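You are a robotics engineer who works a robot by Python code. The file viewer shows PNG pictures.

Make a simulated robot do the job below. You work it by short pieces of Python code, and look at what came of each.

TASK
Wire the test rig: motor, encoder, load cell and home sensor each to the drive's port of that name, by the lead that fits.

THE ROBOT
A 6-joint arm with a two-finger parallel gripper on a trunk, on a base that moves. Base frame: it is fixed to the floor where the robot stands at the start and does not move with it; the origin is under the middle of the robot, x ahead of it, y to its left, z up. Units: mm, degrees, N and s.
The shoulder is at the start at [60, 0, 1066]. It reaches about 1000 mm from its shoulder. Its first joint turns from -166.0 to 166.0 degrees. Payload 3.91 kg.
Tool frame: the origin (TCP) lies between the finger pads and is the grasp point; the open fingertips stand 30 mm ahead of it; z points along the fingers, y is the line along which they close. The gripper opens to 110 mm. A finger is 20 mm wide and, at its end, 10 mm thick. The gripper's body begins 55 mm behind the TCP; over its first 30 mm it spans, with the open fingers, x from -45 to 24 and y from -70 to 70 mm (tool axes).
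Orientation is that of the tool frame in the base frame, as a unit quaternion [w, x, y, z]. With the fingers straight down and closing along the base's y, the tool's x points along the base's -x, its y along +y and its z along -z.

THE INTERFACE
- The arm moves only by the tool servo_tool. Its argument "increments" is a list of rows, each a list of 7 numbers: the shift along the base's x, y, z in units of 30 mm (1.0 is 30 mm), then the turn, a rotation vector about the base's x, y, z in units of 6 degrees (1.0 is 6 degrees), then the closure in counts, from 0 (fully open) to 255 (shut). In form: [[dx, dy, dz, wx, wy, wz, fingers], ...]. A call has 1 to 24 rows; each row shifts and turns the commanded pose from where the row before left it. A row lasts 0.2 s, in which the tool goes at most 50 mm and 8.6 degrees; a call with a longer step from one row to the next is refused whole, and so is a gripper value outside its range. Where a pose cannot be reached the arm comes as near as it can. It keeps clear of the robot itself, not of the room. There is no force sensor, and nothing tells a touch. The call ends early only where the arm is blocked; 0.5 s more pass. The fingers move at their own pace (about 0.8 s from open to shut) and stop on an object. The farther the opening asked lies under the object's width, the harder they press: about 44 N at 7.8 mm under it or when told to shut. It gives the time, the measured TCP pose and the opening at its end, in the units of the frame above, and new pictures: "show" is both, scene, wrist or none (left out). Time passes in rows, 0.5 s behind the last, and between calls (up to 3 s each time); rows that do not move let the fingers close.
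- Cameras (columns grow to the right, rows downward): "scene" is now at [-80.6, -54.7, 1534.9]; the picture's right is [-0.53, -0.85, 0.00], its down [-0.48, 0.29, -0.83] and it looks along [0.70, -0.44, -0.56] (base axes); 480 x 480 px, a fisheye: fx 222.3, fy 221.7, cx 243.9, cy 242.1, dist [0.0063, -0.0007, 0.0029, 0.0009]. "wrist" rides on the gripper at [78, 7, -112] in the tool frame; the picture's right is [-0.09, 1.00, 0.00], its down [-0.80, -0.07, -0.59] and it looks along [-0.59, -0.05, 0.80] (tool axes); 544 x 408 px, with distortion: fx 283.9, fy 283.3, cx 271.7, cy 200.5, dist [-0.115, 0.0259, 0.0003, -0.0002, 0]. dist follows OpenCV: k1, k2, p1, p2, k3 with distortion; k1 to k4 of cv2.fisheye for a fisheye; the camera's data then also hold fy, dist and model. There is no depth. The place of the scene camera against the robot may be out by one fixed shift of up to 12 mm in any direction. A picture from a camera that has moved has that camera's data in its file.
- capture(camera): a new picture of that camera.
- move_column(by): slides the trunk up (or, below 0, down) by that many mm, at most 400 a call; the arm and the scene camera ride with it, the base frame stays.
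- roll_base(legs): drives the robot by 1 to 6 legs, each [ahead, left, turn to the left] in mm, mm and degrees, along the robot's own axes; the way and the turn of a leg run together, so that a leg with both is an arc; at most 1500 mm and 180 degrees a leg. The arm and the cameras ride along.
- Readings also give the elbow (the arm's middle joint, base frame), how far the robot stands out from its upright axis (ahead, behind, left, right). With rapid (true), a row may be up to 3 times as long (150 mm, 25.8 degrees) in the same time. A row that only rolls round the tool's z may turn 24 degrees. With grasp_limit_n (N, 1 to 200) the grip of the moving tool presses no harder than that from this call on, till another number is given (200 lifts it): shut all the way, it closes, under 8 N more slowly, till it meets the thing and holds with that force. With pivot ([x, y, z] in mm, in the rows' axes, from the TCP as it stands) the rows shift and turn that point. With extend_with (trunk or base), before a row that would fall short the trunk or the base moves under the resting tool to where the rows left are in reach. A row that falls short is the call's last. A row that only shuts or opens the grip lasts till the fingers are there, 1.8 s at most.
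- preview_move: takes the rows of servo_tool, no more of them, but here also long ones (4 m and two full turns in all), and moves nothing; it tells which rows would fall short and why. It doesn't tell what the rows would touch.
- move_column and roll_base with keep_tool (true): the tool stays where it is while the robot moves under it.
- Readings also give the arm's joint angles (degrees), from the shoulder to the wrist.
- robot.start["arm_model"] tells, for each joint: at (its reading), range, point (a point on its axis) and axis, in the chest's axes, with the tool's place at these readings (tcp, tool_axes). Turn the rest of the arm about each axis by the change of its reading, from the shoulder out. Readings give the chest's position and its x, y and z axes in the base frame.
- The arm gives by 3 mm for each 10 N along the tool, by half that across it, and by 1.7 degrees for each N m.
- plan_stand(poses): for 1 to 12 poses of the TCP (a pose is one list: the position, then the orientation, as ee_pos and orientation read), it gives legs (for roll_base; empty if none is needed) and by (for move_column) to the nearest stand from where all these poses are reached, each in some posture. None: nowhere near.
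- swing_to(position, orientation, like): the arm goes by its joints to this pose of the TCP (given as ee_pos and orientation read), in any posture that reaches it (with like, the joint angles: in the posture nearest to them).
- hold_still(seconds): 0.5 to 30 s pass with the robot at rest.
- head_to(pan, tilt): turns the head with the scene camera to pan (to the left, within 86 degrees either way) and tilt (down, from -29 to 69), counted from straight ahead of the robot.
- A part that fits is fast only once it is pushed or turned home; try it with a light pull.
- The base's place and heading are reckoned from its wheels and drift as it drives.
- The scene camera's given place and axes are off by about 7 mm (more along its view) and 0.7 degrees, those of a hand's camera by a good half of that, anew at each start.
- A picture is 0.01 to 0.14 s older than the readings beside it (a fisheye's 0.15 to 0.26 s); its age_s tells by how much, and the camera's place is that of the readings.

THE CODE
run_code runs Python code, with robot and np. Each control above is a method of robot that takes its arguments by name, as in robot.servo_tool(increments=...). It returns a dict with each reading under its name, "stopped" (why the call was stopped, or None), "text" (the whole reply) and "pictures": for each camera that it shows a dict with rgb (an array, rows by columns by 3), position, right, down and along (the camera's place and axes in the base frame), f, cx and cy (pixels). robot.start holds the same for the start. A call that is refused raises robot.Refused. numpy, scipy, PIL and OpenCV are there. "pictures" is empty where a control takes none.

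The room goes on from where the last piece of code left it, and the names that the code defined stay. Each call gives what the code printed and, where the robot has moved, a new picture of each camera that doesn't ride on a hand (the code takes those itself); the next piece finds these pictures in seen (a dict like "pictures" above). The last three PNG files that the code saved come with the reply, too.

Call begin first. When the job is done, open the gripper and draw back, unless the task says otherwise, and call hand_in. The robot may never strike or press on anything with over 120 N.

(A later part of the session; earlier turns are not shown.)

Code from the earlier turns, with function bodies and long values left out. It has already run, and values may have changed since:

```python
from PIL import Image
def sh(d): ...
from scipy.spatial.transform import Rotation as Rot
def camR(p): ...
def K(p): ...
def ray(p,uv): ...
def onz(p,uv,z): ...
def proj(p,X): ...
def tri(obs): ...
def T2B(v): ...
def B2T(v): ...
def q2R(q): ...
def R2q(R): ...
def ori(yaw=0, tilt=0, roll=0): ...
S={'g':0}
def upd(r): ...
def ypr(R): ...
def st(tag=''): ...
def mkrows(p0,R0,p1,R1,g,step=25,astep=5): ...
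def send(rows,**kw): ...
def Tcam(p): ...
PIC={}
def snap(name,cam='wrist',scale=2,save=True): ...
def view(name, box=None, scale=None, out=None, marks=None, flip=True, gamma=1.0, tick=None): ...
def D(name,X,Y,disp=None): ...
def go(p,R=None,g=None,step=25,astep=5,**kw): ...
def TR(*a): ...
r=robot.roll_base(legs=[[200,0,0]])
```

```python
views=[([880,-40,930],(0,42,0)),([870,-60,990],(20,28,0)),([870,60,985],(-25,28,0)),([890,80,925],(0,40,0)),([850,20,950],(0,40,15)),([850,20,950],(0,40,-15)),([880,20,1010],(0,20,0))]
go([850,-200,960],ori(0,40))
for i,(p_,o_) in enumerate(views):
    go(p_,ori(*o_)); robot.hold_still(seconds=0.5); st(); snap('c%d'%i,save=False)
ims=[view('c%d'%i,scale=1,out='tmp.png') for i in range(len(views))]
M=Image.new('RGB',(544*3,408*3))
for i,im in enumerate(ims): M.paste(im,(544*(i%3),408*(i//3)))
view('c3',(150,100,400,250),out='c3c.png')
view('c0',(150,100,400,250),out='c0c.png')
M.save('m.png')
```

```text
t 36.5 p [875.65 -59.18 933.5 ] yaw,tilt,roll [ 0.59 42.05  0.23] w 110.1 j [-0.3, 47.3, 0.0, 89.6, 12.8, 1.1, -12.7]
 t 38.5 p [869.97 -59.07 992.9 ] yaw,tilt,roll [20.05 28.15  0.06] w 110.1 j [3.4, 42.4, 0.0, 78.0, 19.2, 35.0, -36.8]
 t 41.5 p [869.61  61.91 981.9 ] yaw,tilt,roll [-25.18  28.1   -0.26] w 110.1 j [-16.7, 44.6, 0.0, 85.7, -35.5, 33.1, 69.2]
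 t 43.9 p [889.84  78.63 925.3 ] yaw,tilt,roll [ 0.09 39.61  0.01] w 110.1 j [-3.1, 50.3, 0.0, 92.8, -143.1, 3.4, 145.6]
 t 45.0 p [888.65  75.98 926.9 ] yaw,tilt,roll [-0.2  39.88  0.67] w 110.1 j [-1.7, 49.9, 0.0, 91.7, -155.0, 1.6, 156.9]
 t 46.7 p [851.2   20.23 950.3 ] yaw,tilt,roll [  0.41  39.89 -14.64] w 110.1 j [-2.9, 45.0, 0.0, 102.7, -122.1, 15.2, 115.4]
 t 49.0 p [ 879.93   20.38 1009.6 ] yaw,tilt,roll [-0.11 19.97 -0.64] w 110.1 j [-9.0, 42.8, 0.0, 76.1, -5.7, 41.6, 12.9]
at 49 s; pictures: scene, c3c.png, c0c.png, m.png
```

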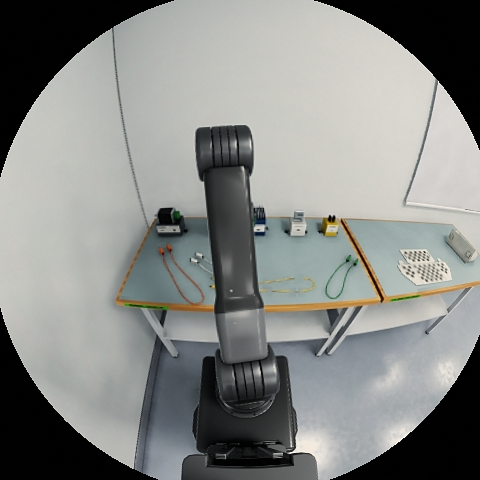

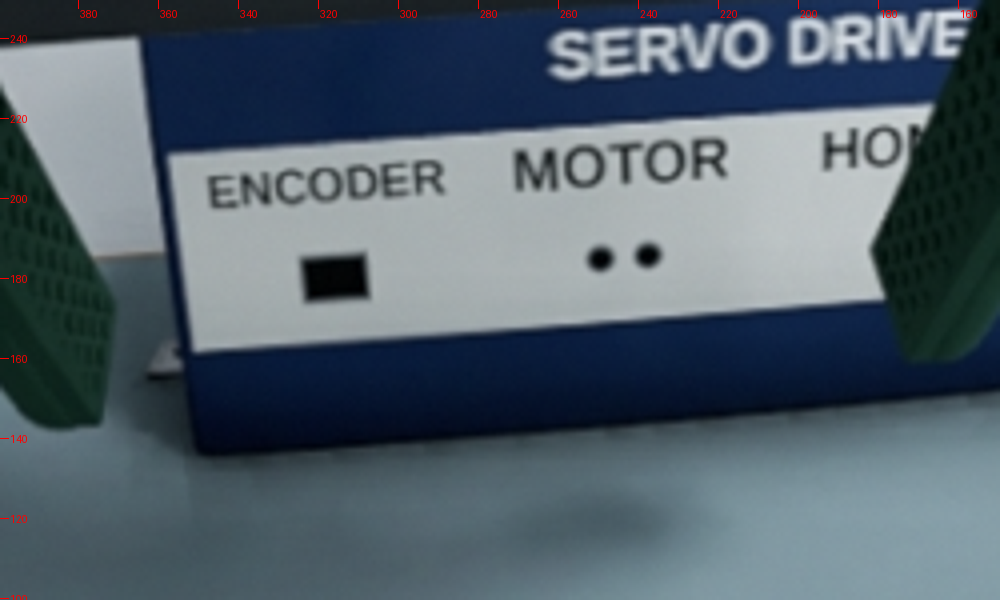

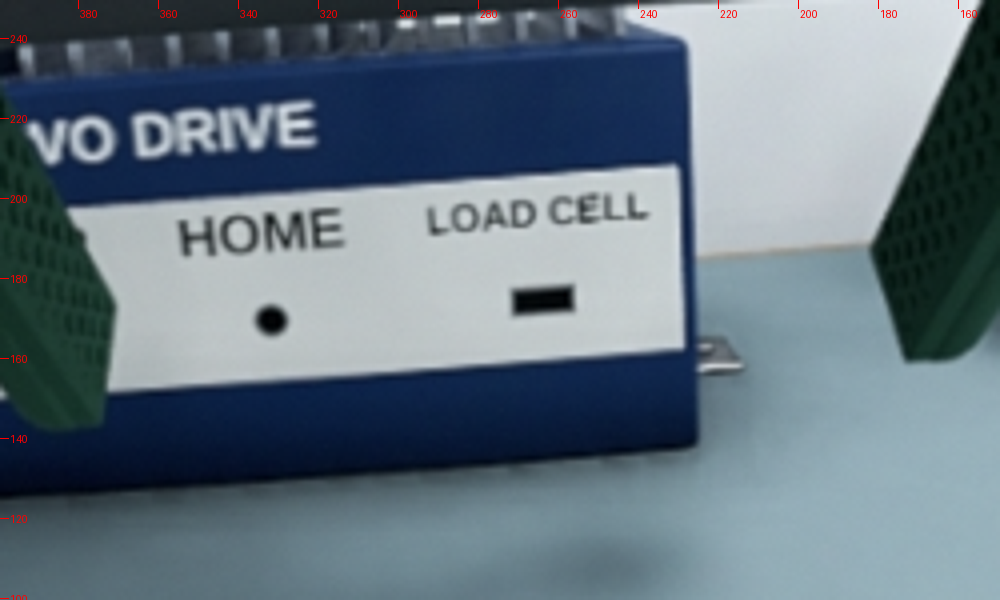

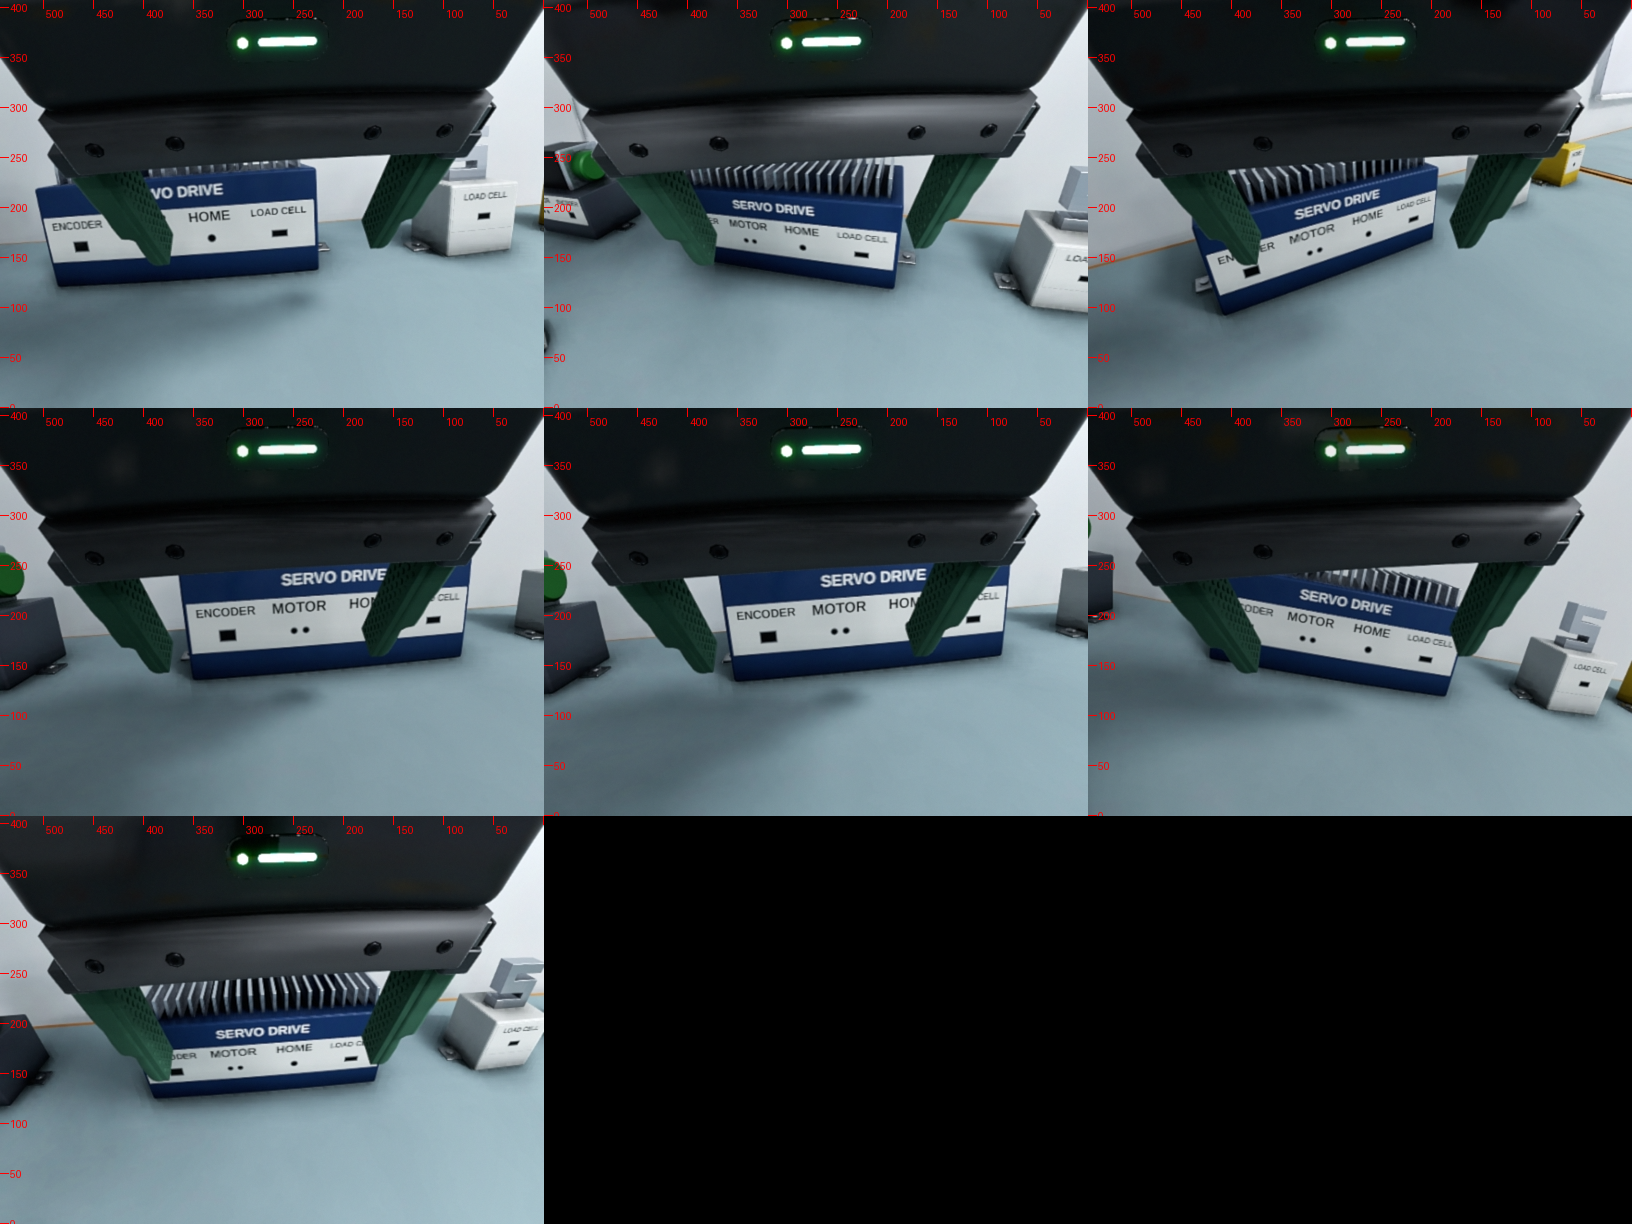

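```python
go([820,20,1010],ori(0,20))
r=robot.move_column(by=-200,keep_tool=True); upd(r); print(r['text']); st()
for i in range(3):
    send([[0,0,0,0,0,0,0]]); st('zero')
for i in range(4):
    send([[*T2B([0,0,-1/30]),0,0,0,0]]); st('dz-1')
for i in range(3):
    send([[*T2B([0,1/30,0]),0,0,0,0]]); st('dy+1')
upd(robot.hold_still(seconds=1)); st()
```

```text
t: 53.9
ee_pos: [750.7, -329.5, 1009.6]
orientation: [0.17, 0.211, 0.962, -0.035]
grip_width: 110.1
joint angles: [-9.5, 24.7, 0.0, 70.1, -3.1, 65.4, 10.2]
elbow: [361.1, -145.8, 1280.6]
trunk travel left (down, up): [-281.0, 259.0]
robot x, y, heading: [172.8, -81.5, -24.9]
stands out: [647.0, 280.0, 280.0, 280.0]
chest position: [177.8, -83.2, 869.1]
chest axes: [[0.9066, -0.422, -0.001], [0.422, 0.9066, -0.0002], [0.001, -0.0003, 1.0]]
head pan, tilt: [0.1, 39.9]
 t 53.9 p [ 819.62   18.63 1009.6 ] yaw,tilt,roll [ 0.3  19.99  0.25] w 110.1 j [-9.5, 24.7, 0.0, 70.1, -3.1, 65.4, 10.2]
zero t 54.1 p [ 819.71   18.67 1009.1 ] yaw,tilt,roll [ 0.3  19.99  0.25] w 110.1 j [-9.5, 24.8, 0.0, 70.1, -3.1, 65.4, 10.2]
zero t 54.4 p [ 819.93   18.44 1008.8 ] yaw,tilt,roll [ 0.3  19.99  0.25] w 110.1 j [-9.5, 24.8, 0.0, 70.2, -3.1, 65.3, 10.2]
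zero t 54.7 p [ 819.97   18.35 1008.7 ] yaw,tilt,roll [ 0.3  19.99  0.25] w 110.1 j [-9.5, 24.8, 0.0, 70.2, -3.1, 65.3, 10.2]
dz-1 t 55.3 p [ 819.73   17.91 1009.1 ] yaw,tilt,roll [ 0.3  19.99  0.25] w 110.1 j [-9.4, 24.8, 0.0, 70.3, -3.1, 65.2, 10.1]
dz-1 t 55.8 p [ 819.81   17.51 1007.4 ] yaw,tilt,roll [ 0.3  19.99  0.25] w 110.1 j [-9.5, 24.8, 0.0, 70.4, -3.1, 65.1, 10.2]
dz-1 t 56.5 p [ 820.43   19.01 1007.4 ] yaw,tilt,roll [ 0.21 19.96  0.38] w 110.1 j [-9.4, 24.9, 0.0, 70.5, -3.1, 64.8, 10.1]
dz-1 t 56.9 p [ 819.79   18.27 1004.2 ] yaw,tilt,roll [ 0.19 19.87  0.25] w 110.1 j [-9.4, 24.9, 0.0, 70.6, -3.1, 64.7, 10.1]
dy+1 t 57.2 p [ 819.74   18.36 1004.2 ] yaw,tilt,roll [ 0.19 19.87  0.25] w 110.1 j [-9.4, 24.9, 0.0, 70.6, -3.1, 64.7, 10.1]
dy+1 t 57.7 p [ 819.48   21.77 1005.1 ] yaw,tilt,roll [ 0.19 19.87  0.25] w 110.1 j [-9.7, 24.9, 0.0, 70.6, -3.2, 64.7, 10.4]
dy+1 t 58.2 p [ 820.39   20.76 1004.3 ] yaw,tilt,roll [ 0.19 19.87  0.25] w 110.1 j [-9.7, 25.0, 0.0, 70.7, -3.2, 64.6, 10.4]
 t 59.2 p [ 820.4    20.98 1004.6 ] yaw,tilt,roll [ 0.19 19.87  0.25] w 110.1 j [-9.7, 25.0, 0.0, 70.7, -3.2, 64.7, 10.5]
at 59 s; pictures: scene
```

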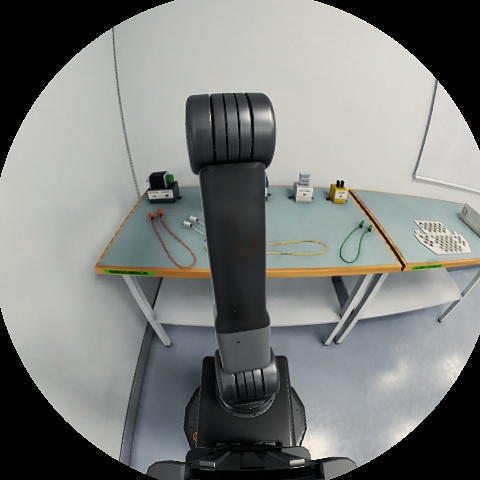

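```python
C={'p':np.array([820.0,21.2,1004.7]),'R':ori(0.2,19.93,0.27)}
LOG=[]
def go(p=None,R=None,g=None,step=25,astep=5,settle=0.5,quiet=False,**kw):
    if g is not None: S['g']=g
    R=C['R'] if R is None else R
    p=C['p'] if p is None else np.array(p,float)
    rows=mkrows(C['p'],C['R'],p,R,S['g'],step,astep)
    ok=True
    for i in range(0,len(rows),24):
        r=robot.servo_tool(increments=rows[i:i+24],**kw); upd(r)
        extra=[k for k in r if k not in KNOWN]
        if r['stopped'] or extra:
            print('!!',r['stopped'],{k:r[k] for k in extra})
            if r['stopped']: ok=False; break
    if settle: upd(robot.hold_still(seconds=settle))
    e=S['p']-p; ea=Rot.from_matrix(S['R']@R.T).as_rotvec(degrees=True)
    C['p']=p.copy(); C['R']=R.copy()
    LOG.append((p.copy(),R.copy(),e,ea))
    if not quiet: print('cmd',p,ypr(R),'err',e,ea,'w',S['w'],'j',np.array(S['r']['joint angles'])[[0,1,3,4,5,6]])
    if not ok or (settle and (np.linalg.norm(e)>8 or np.linalg.norm(ea)>3)):
        print(r['text']); raise RuntimeError('move fell short')
    return r
KNOWN=set(S['r'].keys())|{'joints allow a turn about the tool\'s z of'}
_snap=snap
def snap(name,cam='wrist',show=False,**kw):
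    p=_snap(name,cam,save=False); p['cp']=C['p'].copy(); p['cR']=C['R'].copy()
    if show: view(name,**kw)
    return p
def montage(names,out='m.png',cols=3,**kw):
    ims=[view(n,out='/tmp/tmp.png',**({'scale':1}|kw)) for n in names]
    w,h=ims[0].size; M=Image.new('RGB',(w*min(cols,len(ims)),h*(-(-len(ims)//cols))))
    for i,im in enumerate(ims): M.paste(im,(w*(i%cols),h*(i//cols)))
    M.save(out)
views=[([900,20,940],(0,35,0)),([880,20,950],(0,35,20)),([880,20,950],(0,35,-20)),([900,-40,930],(0,35,0)),([900,-270,930],(0,35,0)),([880,-300,980],(25,28,0)),([900,-400,930],(0,35,0)),([870,-360,980],(-25,28,0))]
for i,(p_,o_) in enumerate(views):
    go(p_,ori(*o_)); snap('d%d'%i)
go([850,-100,980],ori(0,30))
views=[([900,90,930],(0,35,0)),([900,380,930],(0,35,0)),([880,350,980],(25,28,0)),([880,400,990],(-10,28,0))]
for i,(p_,o_) in enumerate(views):
    go(p_,ori(*o_)); snap('d%d'%(i+8))
montage(['d%d'%i for i in range(12)])
```

```text
cmd [900.  20. 940.] [-0. 35.  0.] err [ 0.35 -0.35 -0.4 ] [-0.16  0.02 -0.24] w 110.1 j [-9.1 32.9 74.9 -8.9 37.8 14.7]
cmd [880.  20. 950.] [-0. 35. 20.] err [ 0.1   0.02 -0.1 ] [ 0.05 -0.02  0.02] w 110.1 j [-2.6 30.  73.7 22.5 41.2 -3.2]
cmd [880.  20. 950.] [ -0.  35. -20.] err [0.66 0.95 1.9 ] [ 0.19 -0.03  0.1 ] w 110.1 j [-14.2  31.6  81.8 -38.8  41.1  32. ]
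cmd [900. -40. 930.] [-0. 35.  0.] err [-0.29 -1.67 -0.3 ] [-0.26  0.12 -0.03] w 110.1 j [-2.7 33.4 74.6 -3.  37.1  4.5]
cmd [ 900. -270.  930.] [-0. 35.  0.] err [ 0.38  0.68 -1.3 ] [0.23 0.11 0.  ] w 110.1 j [ 21.1  41.   58.8  16.1  48.3 -28.2]
cmd [ 880. -300.  980.] [25. 28.  0.] err [0.9  0.75 0.3 ] [ 0.03 -0.13 -0.36] w 110.1 j [ 26.9  44.6  41.1  22.4  76.8 -53.2]
cmd [ 900. -400.  930.] [-0. 35.  0.] err [0.47 1.3  0.5 ] [0.16 0.24 0.12] w 110.1 j [ 31.9  50.4  41.2  20.7  59.4 -37.9]
cmd [ 870. -360.  980.] [-25.  28.   0.] err [-0.53  2.68  0.  ] [0.02 0.27 0.01] w 110.1 j [25.  42.2 49.2 -0.1 60.6  0.1]
cmd [ 850. -100.  980.] [-0. 30.  0.] err [ 1.   -0.02 -0.2 ] [ 0.11  0.07 -0.45] w 110.1 j [ 4.1 27.2 72.9  2.6 50.  -4.8]
cmd [900.  90. 930.] [-0. 35.  0.] err [-0.83  2.47 -0.8 ] [ 0.04  0.29 -0.29] w 110.1 j [-16.6  34.6  75.  -15.5  37.8  26.4]
cmd [900. 380. 930.] [-0. 35.  0.] err [-0.98  0.27  0.1 ] [ 0.04  0.29 -0.29] w 110.1 j [-40.9  49.6  51.1 -27.2  54.9  52.3]
cmd [880. 350. 980.] [25. 28.  0.] err [-0.1   0.06 -1.7 ] [ 0.3  -0.12 -0.42] w 110.1 j [-35.9  42.9  49.4  -5.9  60.   13.1]
cmd [880. 400. 990.] [-10.  28.   0.] err [-0.75 -0.04 -0.9 ] [ 0.16  0.09 -0.34] w 110.1 j [-43.3  52.1  34.1 -22.7  77.3  55.6]
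at 92 s; pictures: scene, tmp.png, m.png
```

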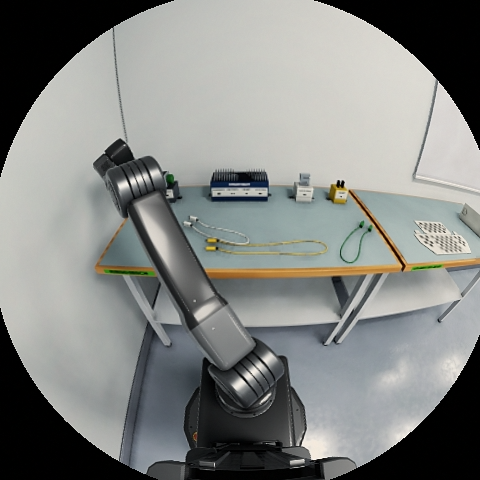

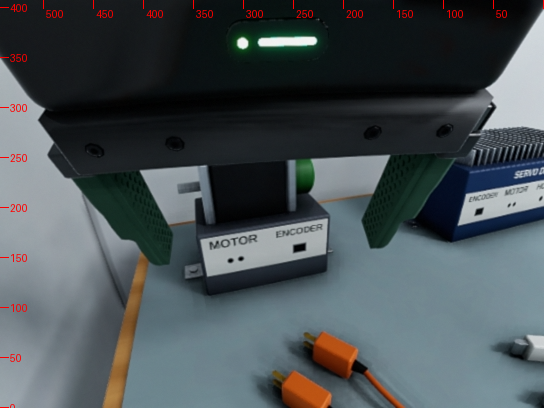

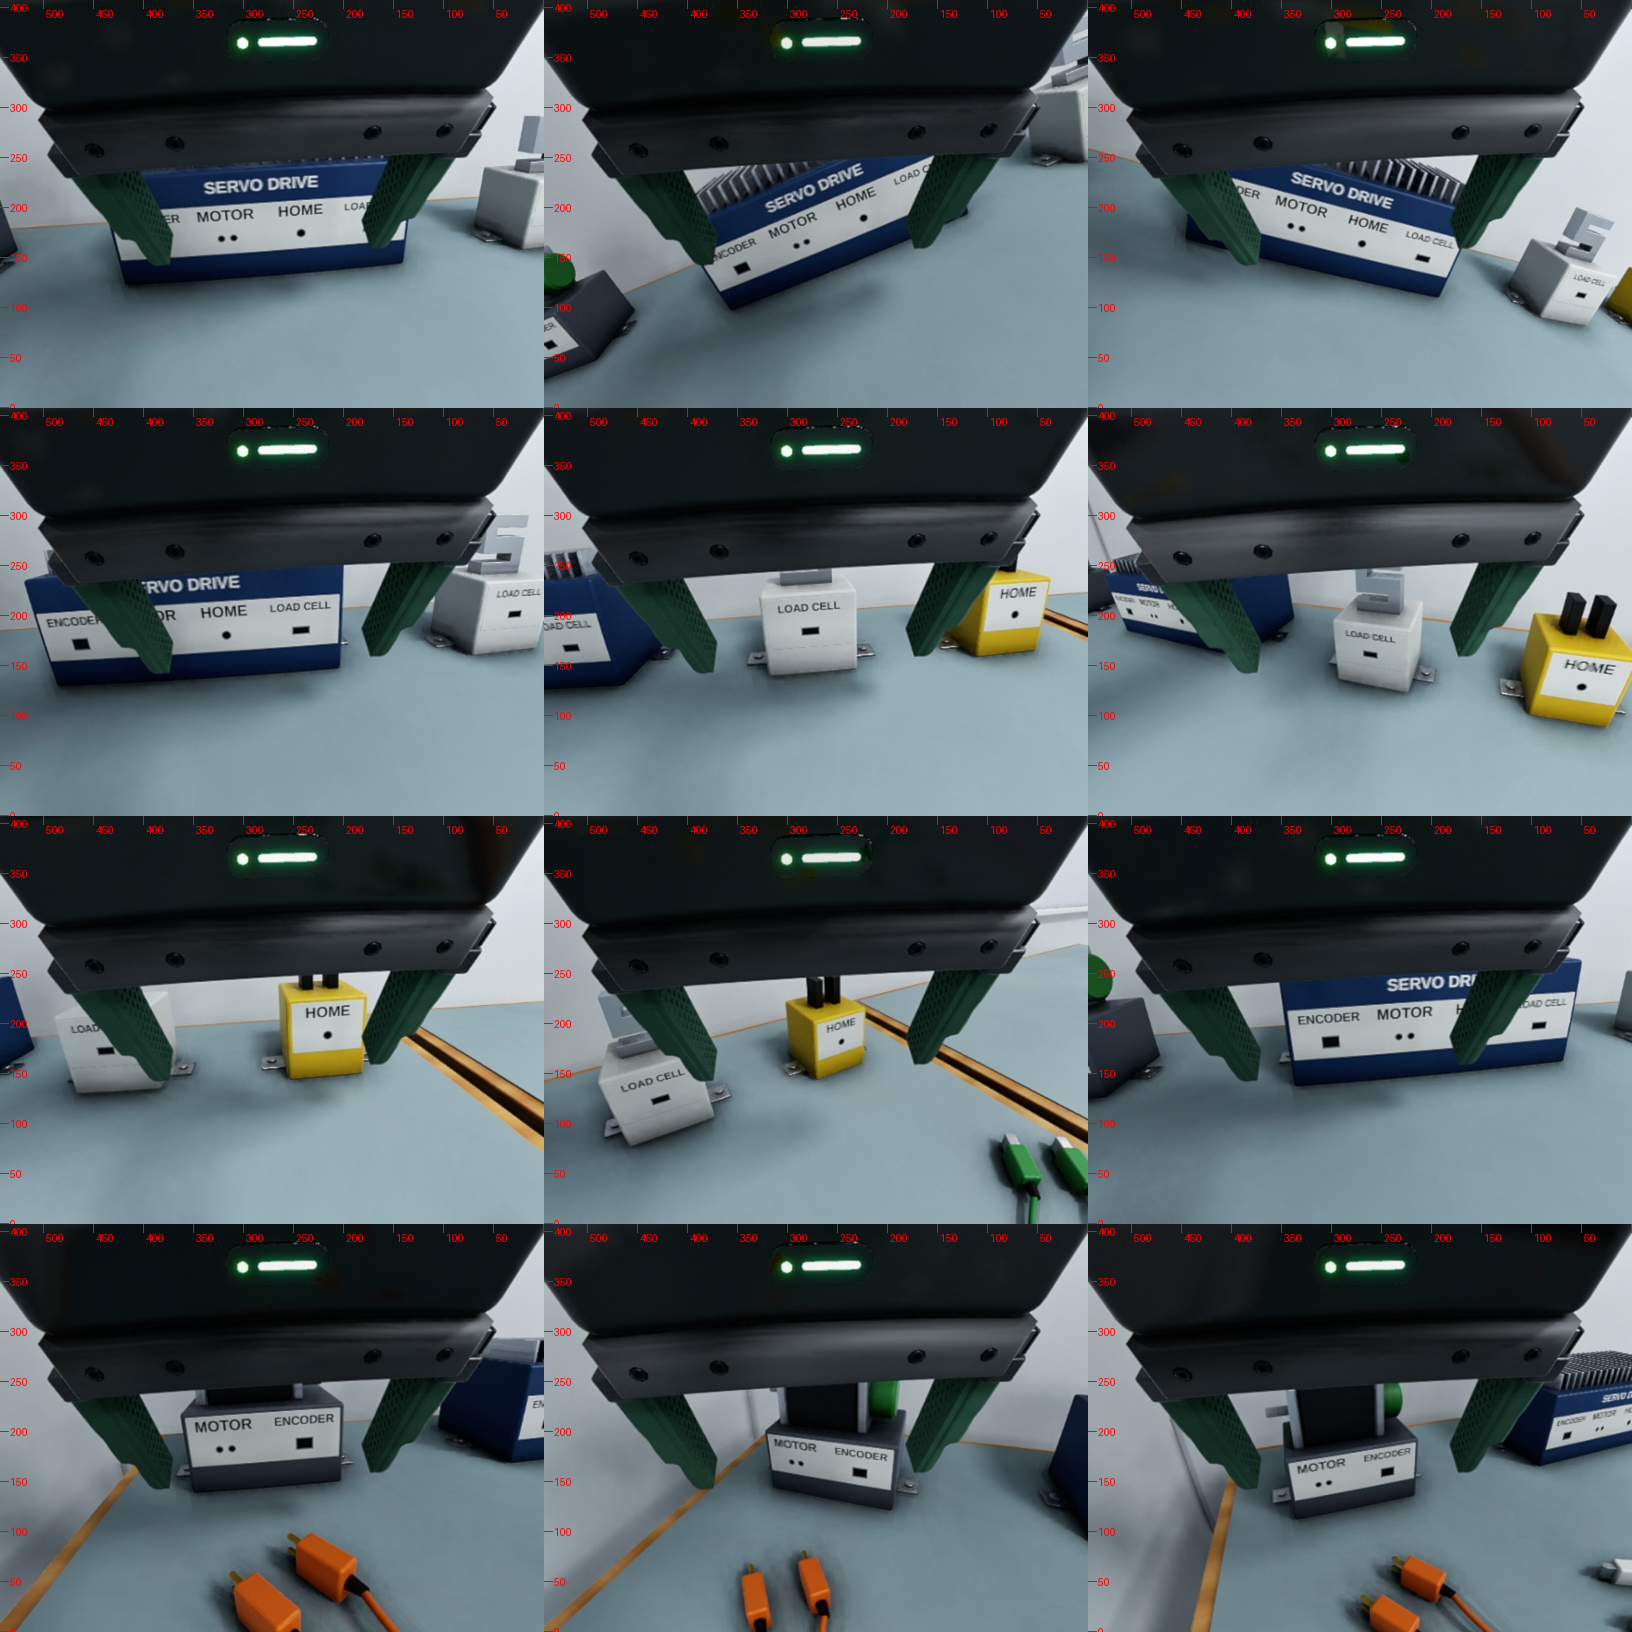

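```python
from scipy import ndimage as ndi
from scipy.optimize import least_squares
def montage(names,out='m.png',cols=3,**kw):
    ims=[view(n,out='/tmp/tmp.bmp',**({'scale':1}|kw)) for n in names]
    w,h=ims[0].size; M=Image.new('RGB',(w*min(cols,len(ims)),h*(-(-len(ims)//cols))))
    for i,im in enumerate(ims): M.paste(im,(w*(i%cols),h*(i//cols)))
    M.save(out)
def blob(name,uv,rad=14):
    g=PIC[name]['rgb'].astype(float).mean(2); u,v=int(round(uv[0])),int(round(uv[1]))
    x0,y0=max(0,u-rad),max(0,v-rad); c=g[y0:v+rad+1,x0:u+rad+1]
    # darkest near guess
    yy,xx=np.mgrid[:c.shape[0],:c.shape[1]]; near=(xx+x0-uv[0])**2+(yy+y0-uv[1])**2<=9
    k=np.argmin(np.where(near,c,999)); lo=c.flat[k]; hi=np.percentile(c,75)
    lab,n=ndi.label(c<(lo+hi)/2); m=lab==lab.flat[k]
    other=ndi.binary_dilation((lab>0)&~m)
    mm=ndi.binary_dilation(m,iterations=1)&~(other&~m)
    w=np.clip((hi-c)/(hi-lo),0,1)*mm; w=np.clip((w-0.15)/0.7,0,1)
    return np.array([(w*xx).sum()/w.sum()+x0,(w*yy).sum()/w.sum()+y0]),w.sum()
raw={0:dict(DM1=(221,239),DM2=(234,238),DH=(301,233)),
1:dict(DE=(742,268),DM1=(797,246),DM2=(806,242),DH=(863,218),ME=(550,345)),
2:dict(DM1=(1290,226),DM2=(1302,229),DH=(1362,243),DL=(1422,258),LC=(1581,295)),
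3:dict(DE=(81,644),DH=(226,635),DL=(301,630),LC=(514,614)),
4:dict(DL=(571,648),LC=(810,631),HS=(1014,614)),
5:dict(DE=(1129,611),LC=(1370,654),HS=(1581,687)),
6:dict(LC=(105,1051),HS=(327,1035)),7:dict(LC=(660,1099),HS=(841,1041)),
8:dict(DE=(1330,1042),DM1=(1398,1037),DM2=(1411,1036),DL=(1539,1025)),
9:dict(MM1=(219,1449),MM2=(232,1448),ME=(304,1443)),
10:dict(MM1=(792,1462),MM2=(800,1463),ME=(859,1473)),
11:dict(MM1=(1318,1484),MM2=(1328,1483),ME=(1387,1471),DE=(1567,1435))}
OBS=[]
for i,d in raw.items():
    for k,(X,Y) in d.items():
        uv=np.array([543.5-X%544,407.5-Y%408]); b,a=blob('d%d'%i,uv); OBS.append(('d%d'%i,k,b))
        if np.linalg.norm(b-uv)>1.5: print(i,k,b-uv,a)
# nominal mount
ms=[(PIC[n]['tR'].T@(PIC[n]['position']-PIC[n]['tp']),PIC[n]['tR'].T@camR(PIC[n])) for n in PIC if n[0]=='d']
print(np.array([m[0] for m in ms]))
M0p=np.mean([m[0] for m in ms],0); M0R=Rot.from_matrix([m[1] for m in ms]).mean().as_matrix()
print(M0p,M0R)
keys=sorted({o[1] for o in OBS})
L0={k:tri([(PIC[n],uv) for n,kk,uv in OBS if kk==k])[0] for k in keys}
for k in keys: print(k,L0[k])
```

```text
[[  77.34    4.64 -111.12]
 [  77.66    7.22 -109.83]
 [  79.48    6.33 -109.65]
 [  76.58    7.05 -110.48]
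 [  77.9     6.9  -111.34]
 [  78.44    6.51 -110.65]
 [  78.91    5.49 -109.51]
 [  77.48    5.33 -108.79]
 [  75.7     5.94 -110.45]
 [  78.84    6.68 -111.78]
 [  79.03    5.65 -111.21]
 [  78.96    7.33 -110.42]]
[  78.03    6.26 -110.44] [[-0.09 -0.8  -0.59]
 [ 1.   -0.07 -0.05]
 [-0.   -0.6   0.8 ]]
DE [983.69 110.05 890.9 ]
DH [983.38  -9.51 890.68]
DL [983.33 -69.02 890.5 ]
DM1 [984.75  55.4  890.15]
DM2 [984.66  45.38 890.13]
HS [ 982.58 -449.16  890.65]
LC [ 984.1  -269.5   890.09]
ME [984.43 348.18 890.55]
MM1 [982.52 417.05 891.48]
MM2 [982.62 407.14 891.43]
at 92 s; pictures: none, as the robot has not moved
```

```python
W0=PIC['d0']
def mkcam(tp,tR,Mp,MR,base=None):
    R=tR@MR; q=dict(base or {k:W0[k] for k in ('f','fy','cx','cy','dist','model')})
    q.update(position=tp+tR@Mp,right=R[:,0],down=R[:,1],along=R[:,2]); return q
rv=lambda v: Rot.from_rotvec(v,degrees=True).as_matrix()
def BA(OBS,src='c',sp=0.5,sa=0.1,verbose=True):
    names=sorted({o[0] for o in OBS}); keys=sorted({o[1] for o in OBS})
    def un(x):
        return M0p+x[:3],rv(x[3:6])@M0R,{k:x[6+3*i:9+3*i] for i,k in enumerate(keys)},x[6+3*len(keys):].reshape(-1,6)
    def res(x):
        Mp,MR,L,dv=un(x); out=[]; cams={}
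        for i,n in enumerate(names):
            p=PIC[n]; cams[n]=mkcam(p[src+'p']+dv[i,:3],rv(dv[i,3:])@p[src+'R'],Mp,MR)
        for n,k,uv in OBS: out+=list((proj(cams[n],L[k])-uv)/0.2)
        return np.r_[out,(dv[:,:3]/sp).ravel(),(dv[:,3:]/sa).ravel(),x[:3]/3,x[3:6]/0.4]
    x0=np.r_[np.zeros(6),np.concatenate([L0[k] for k in keys]),np.zeros(6*len(names))]
    s=least_squares(res,x0,loss='soft_l1',f_scale=2); Mp,MR,L,dv=un(s.x)
    cov=np.linalg.inv(s.jac.T@s.jac); sd=np.sqrt(np.diag(cov))
    if verbose:
        print(src,'cost',s.cost,'px rms',0.2*np.sqrt(np.mean(s.fun[:2*len(OBS)]**2)),'mount',s.x[:6],'sd',sd[:6])
        for i,k in enumerate(keys): print(k,L[k],sd[6+3*i:9+3*i])
        print(dv)
    return Mp,MR,L,dict(zip(names,dv))
_=BA(OBS,'t',0.8,0.15)
Mp,MR,L,dv=BA(OBS,'c',0.5,0.1)
print(np.mean([l[2] for l in LOG],0),np.mean([l[3] for l in LOG],0))
```

```text
t cost 6.763507441136598 px rms 0.024471238313051306 mount [ 1.38  1.28  0.78  0.05 -0.   -0.07] sd [1.41 1.14 1.47 0.11 0.2  0.09]
DE [983.37 111.83 889.01] [1.39 1.14 1.58]
DH [983.17  -8.25 889.02] [1.54 1.12 1.62]
DL [982.97 -68.25 889.11] [1.29 1.15 1.59]
DM1 [983.41  56.75 888.97] [1.49 1.12 1.59]
DM2 [983.29  46.75 888.98] [1.48 1.12 1.59]
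HS [ 982.53 -447.81  889.13] [1.81 1.28 1.84]
LC [ 982.82 -267.96  889.08] [1.32 1.09 1.68]
ME [983.18 349.35 889.55] [1.4  1.13 1.76]
MM1 [982.95 418.   889.69] [1.58 1.15 1.82]
MM2 [982.99 408.07 889.68] [1.55 1.15 1.81]
[[-0.23 -0.25  0.3   0.01 -0.01 -0.02]
 [-0.12 -0.02 -0.62  0.02  0.04 -0.01]
 [ 0.18 -0.03  0.03 -0.01 -0.01 -0.01]
 [ 0.06  0.26 -0.24  0.    0.01  0.07]
 [-0.51 -0.77 -0.42 -0.08  0.04 -0.07]
 [ 0.05  0.74  0.75  0.01 -0.04  0.07]
 [-0.2   0.42  0.28 -0.   -0.01 -0.  ]
 [-0.04  0.12  0.19  0.07 -0.01 -0.05]
 [-0.11 -0.4  -0.8  -0.04  0.04 -0.02]
 [ 0.42 -0.   -0.1  -0.02 -0.02  0.03]
 [ 0.89 -0.01  1.14  0.02 -0.07  0.03]
 [-0.3  -0.08 -0.38  0.03  0.03 -0.02]]
c cost 27.8006183658684 px rms 0.06463412019729962 mount [ 3.64 -0.74  0.02  0.08 -0.14  0.16] sd [1.08 0.82 1.01 0.09 0.16 0.06]
DE [981.79 109.03 889.23] [1.03 0.82 1.05]
DH [981.25 -10.86 889.09] [1.28 0.79 1.11]
DL [981.8  -71.12 888.86] [0.94 0.81 1.06]
DM1 [981.1   54.07 889.34] [1.23 0.79 1.08]
DM2 [981.03  44.1  889.31] [1.22 0.79 1.08]
HS [ 979.31 -451.34  889.67] [1.35 0.9  1.26]
LC [ 981.28 -271.75  888.86] [0.96 0.76 1.14]
ME [982.92 346.73 889.67] [1.   0.79 1.2 ]
MM1 [982.49 415.67 889.84] [1.16 0.8  1.26]
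MM2 [982.55 405.71 889.83] [1.14 0.79 1.25]
[[ 0.08 -1.03  0.21 -0.04 -0.01 -0.04]
 [ 0.31 -0.01  0.29 -0.01 -0.03 -0.01]
 [-0.18  0.11 -0.36  0.02  0.04 -0.01]
 [-0.11 -0.05 -0.41  0.17  0.04 -0.09]
 [ 0.41  0.22  0.55 -0.02 -0.05  0.03]
 [-0.07 -0.85  0.55 -0.34 -0.03  0.04]
 [-0.36  0.1  -0.63  0.06  0.04  0.04]
 [-0.15 -0.23  0.61  0.06 -0.03 -0.17]
 [ 0.09  0.   -0.42 -0.08  0.02  0.02]
 [-0.07  0.4  -0.5   0.    0.04  0.06]
 [ 0.42  1.73  0.29  0.07 -0.03  0.07]
 [-0.33 -0.02 -0.18  0.    0.02 -0.  ]]
[ 0.03  0.54 -0.22] [ 0.07  0.09 -0.17]
at 92 s; pictures: none, as the robot has not moved
```

```python
Mp,MR,L,dv=BA(OBS,'t',0.6,0.12,verbose=False)
def grip(g,**kw):
    S['g']=g; upd(robot.servo_tool(increments=[[0,0,0,0,0,0,g]],**kw)); upd(robot.hold_still(seconds=0.5)); print('grip',g,'w',S['w'])
go([800,100,1000],ori(0,15))
snap('f0')
for i,g in enumerate((128,190,255)):
    grip(g); snap('f%d'%(i+1))
tc=mkcam(np.zeros(3),np.eye(3),Mp,MR)
def fmarks(w): return proj(tc,[[x,s*w/2,z] for s in (-1,1) for x in (-10,10) for z in (30,0)])
view('f0',(140,110,430,260),marks=fmarks(PIC['f0']['w']))
view('f2',(200,110,350,260),marks=fmarks(PIC['f2']['w']))
view('f3',(200,110,350,260),marks=fmarks(PIC['f3']['w']))
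```

```text
cmd [ 800.  100. 1000.] [-0. 15.  0.] err [-0.86  1.11  0.1 ] [ 0.13 -0.28 -0.28] w 110.1 j [-19.1  25.8  69.9  -5.2  70.   20.6]
grip 128 w 55.2
grip 190 w 28.2
grip 255 w 0.0
at 100 s; pictures: scene, f0.png, f2.png, f3.png
```

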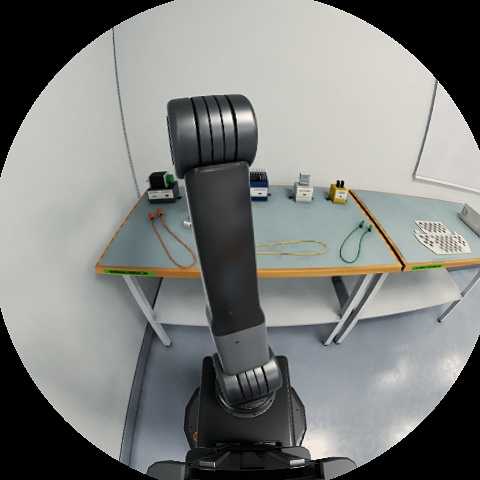

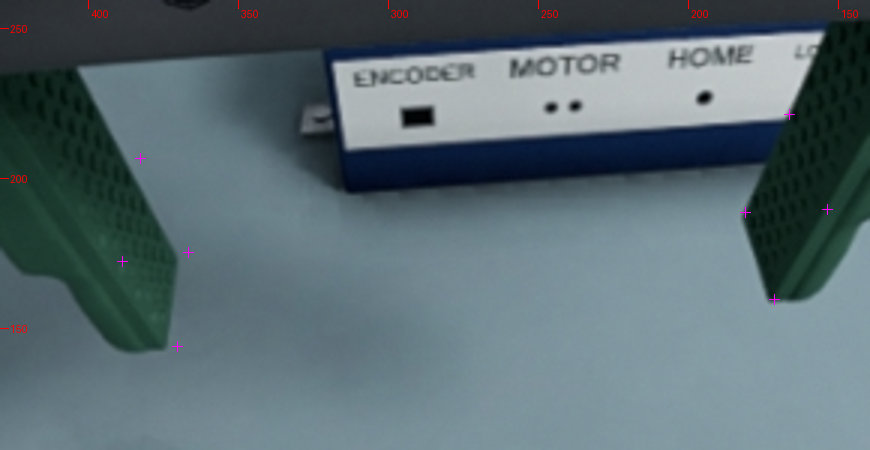

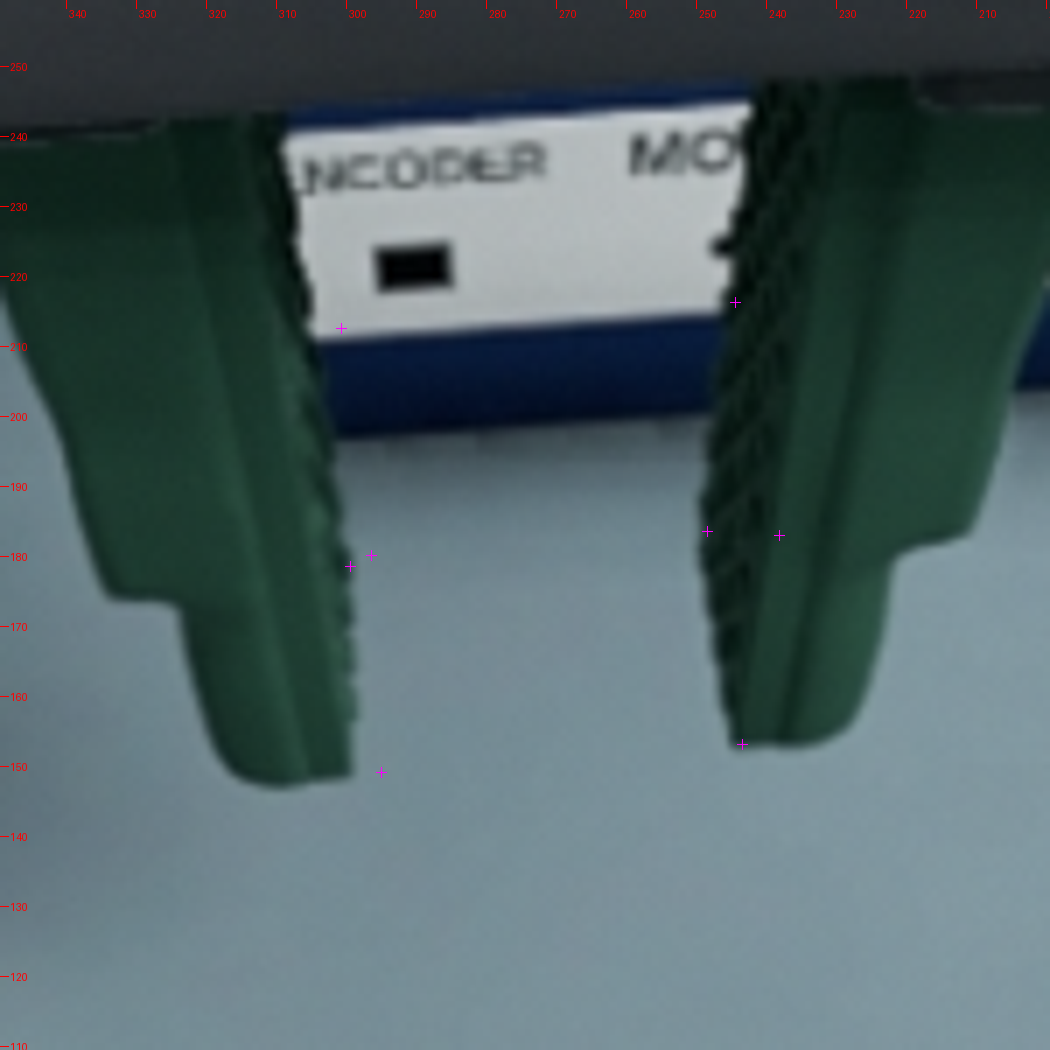

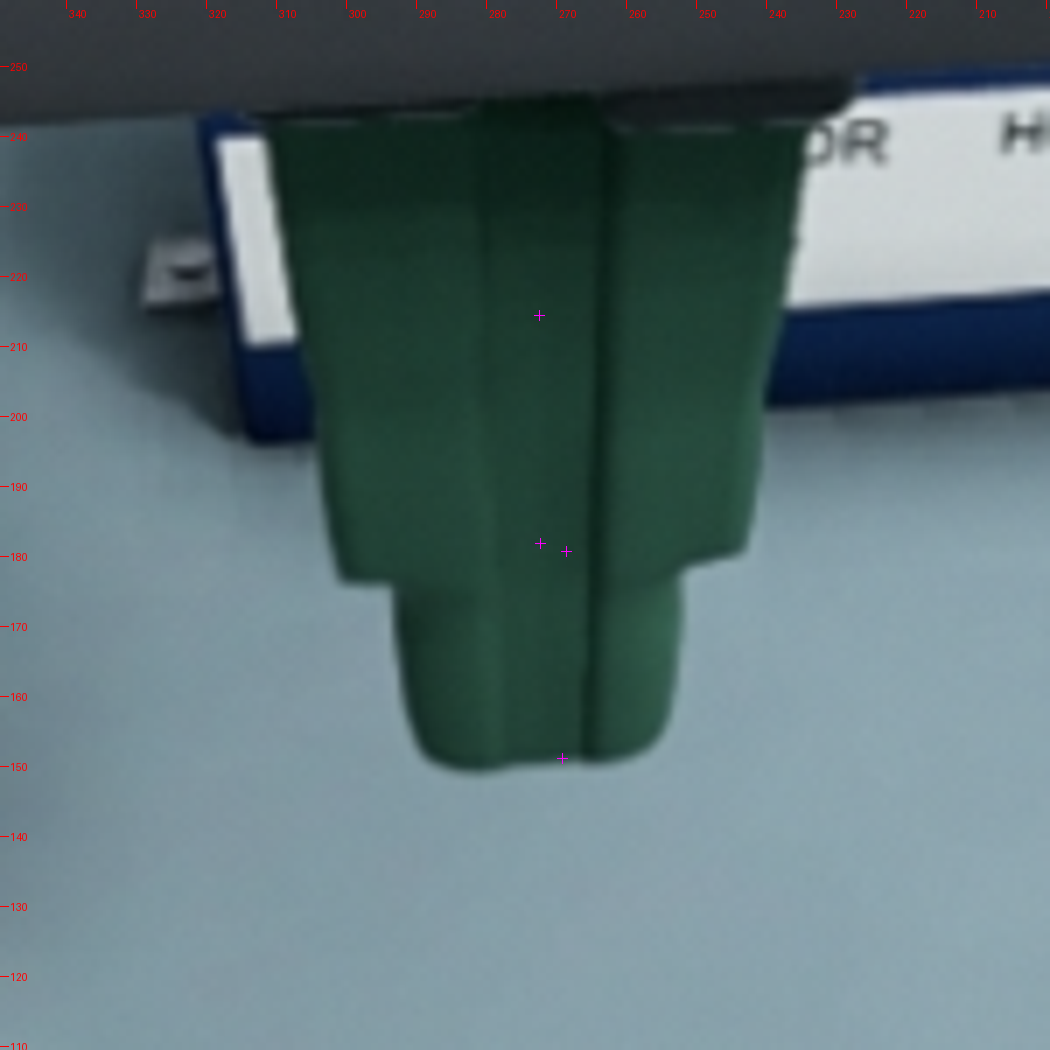

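```python
FO=[(110.1,1,D('f0',167,348)),(110.1,-1,D('f0',768,299)),(28.2,1,D('f2',353,776)),(28.2,-1,D('f2',732,748))]
def BA(OBS,sp=0.5,sa=0.1,verbose=True):
    names=sorted({o[0] for o in OBS}); keys=sorted({o[1] for o in OBS})
    def un(x): return M0p+x[:3],rv(x[3:6])@M0R,{k:x[7+3*i:10+3*i] for i,k in enumerate(keys)},x[7+3*len(keys):].reshape(-1,6)
    def res(x):
        Mp,MR,L,dv=un(x); out=[]; cams={}
        for i,n in enumerate(names):
            p=PIC[n]; cams[n]=mkcam(p['tp']+dv[i,:3],rv(dv[i,3:])@p['tR'],Mp,MR)
        for n,k,uv in OBS: out+=list((proj(cams[n],L[k])-uv)/0.15)
        tc=mkcam(np.zeros(3),np.eye(3),Mp,MR)
        for w,s,uv in FO: out+=list((proj(tc,[10,s*(w/2+x[6]),30])-uv)/np.array([0.4,1.5]))
        return np.r_[out,(dv[:,:3]/sp).ravel(),(dv[:,3:]/sa).ravel(),x[:3]/3,x[3:6]/0.4]
    x0=np.r_[np.zeros(7),np.concatenate([L0[k] for k in keys]),np.zeros(6*len(names))]
    s=least_squares(res,x0,loss='soft_l1',f_scale=2); Mp,MR,L,dv=un(s.x)
    sd=np.sqrt(np.diag(np.linalg.inv(s.jac.T@s.jac)))
    if verbose:
        print('cost',s.cost,'mount',s.x[:7],'sd',sd[:7])
        for i,k in enumerate(keys): print(k,L[k],sd[7+3*i:10+3*i])
    return Mp,MR,L,dict(zip(names,dv))
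Mp,MR,L,dv=BA(OBS)
tc=mkcam(np.zeros(3),np.eye(3),Mp,MR)
def cam(n):
    p=PIC[n]; d=dv.get(n,np.zeros(6))
    return mkcam(p['tp']+d[:3],rv(d[3:])@p['tR'],Mp,MR)
def TR(*a): return tri([(cam(a[i]),D(a[i],*a[i+1])) for i in range(0,len(a),2)])
for k in ('DE','DL','DH','DM1'):
    for n,kk,uv in OBS:
        if kk==k and n in('d0','d3','d8'):
            _,a=blob(n,uv); c=cam(n); J=np.array([proj(c,L[k]+[0,1,0])-proj(c,L[k]),proj(c,L[k]+[0,0,1])-proj(c,L[k])]); print(n,k,'area mm2',a/abs(np.linalg.det(J)))
grip(128)
go([800,215,905],ori(55,20)); snap('w1'); view('w1',(170,40,380,250))
go([800,215,905],ori(0,20)); snap('w2'); view('w2',(170,40,380,250))
```

```text
cost 17.996009763649823 mount [ 1.79 -0.14  0.37  0.04 -0.02 -0.07  0.66] sd [0.56 0.27 0.62 0.08 0.15 0.06 0.18]
DE [982.81 110.43 889.22] [0.74 0.35 0.6 ]
DH [982.68  -9.61 889.18] [0.94 0.34 0.65]
DL [982.39 -69.6  889.31] [0.7  0.39 0.59]
DM1 [982.8   55.38 889.19] [0.87 0.32 0.63]
DM2 [982.67  45.38 889.2 ] [0.86 0.32 0.63]
HS [ 981.95 -449.08  889.33] [1.14 0.58 0.82]
LC [ 982.29 -269.29  889.25] [0.75 0.33 0.64]
ME [982.75 347.97 889.77] [0.84 0.34 0.69]
MM1 [982.75 416.65 889.78] [0.98 0.38 0.76]
MM2 [982.76 406.71 889.79] [0.96 0.36 0.75]
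d3 DE area mm2 125.1885904788269
d8 DE area mm2 123.0211222112473
d3 DL area mm2 75.4630024132353
d8 DL area mm2 74.76742972910672
d0 DH area mm2 32.66603835184346
d3 DH area mm2 34.161703418015996
d0 DM1 area mm2 20.341603579184937
d8 DM1 area mm2 19.75611884095096
grip 128 w 55.2
cmd [800. 215. 905.] [55. 20.  0.] err [ 1.85  3.11 -0.4 ] [-0.04 -0.2  -0.38] w 55.2 j [-24.3  33.3  72.2  11.8  57.5 -35.3]
cmd [800. 215. 905.] [-0. 20.  0.] err [1.37 2.01 0.5 ] [-0.17  0.03 -0.  ] w 55.2 j [-31.4  33.   77.1 -12.9  53.4  37.8]
at 108 s; pictures: scene, w1.png, w2.png
```

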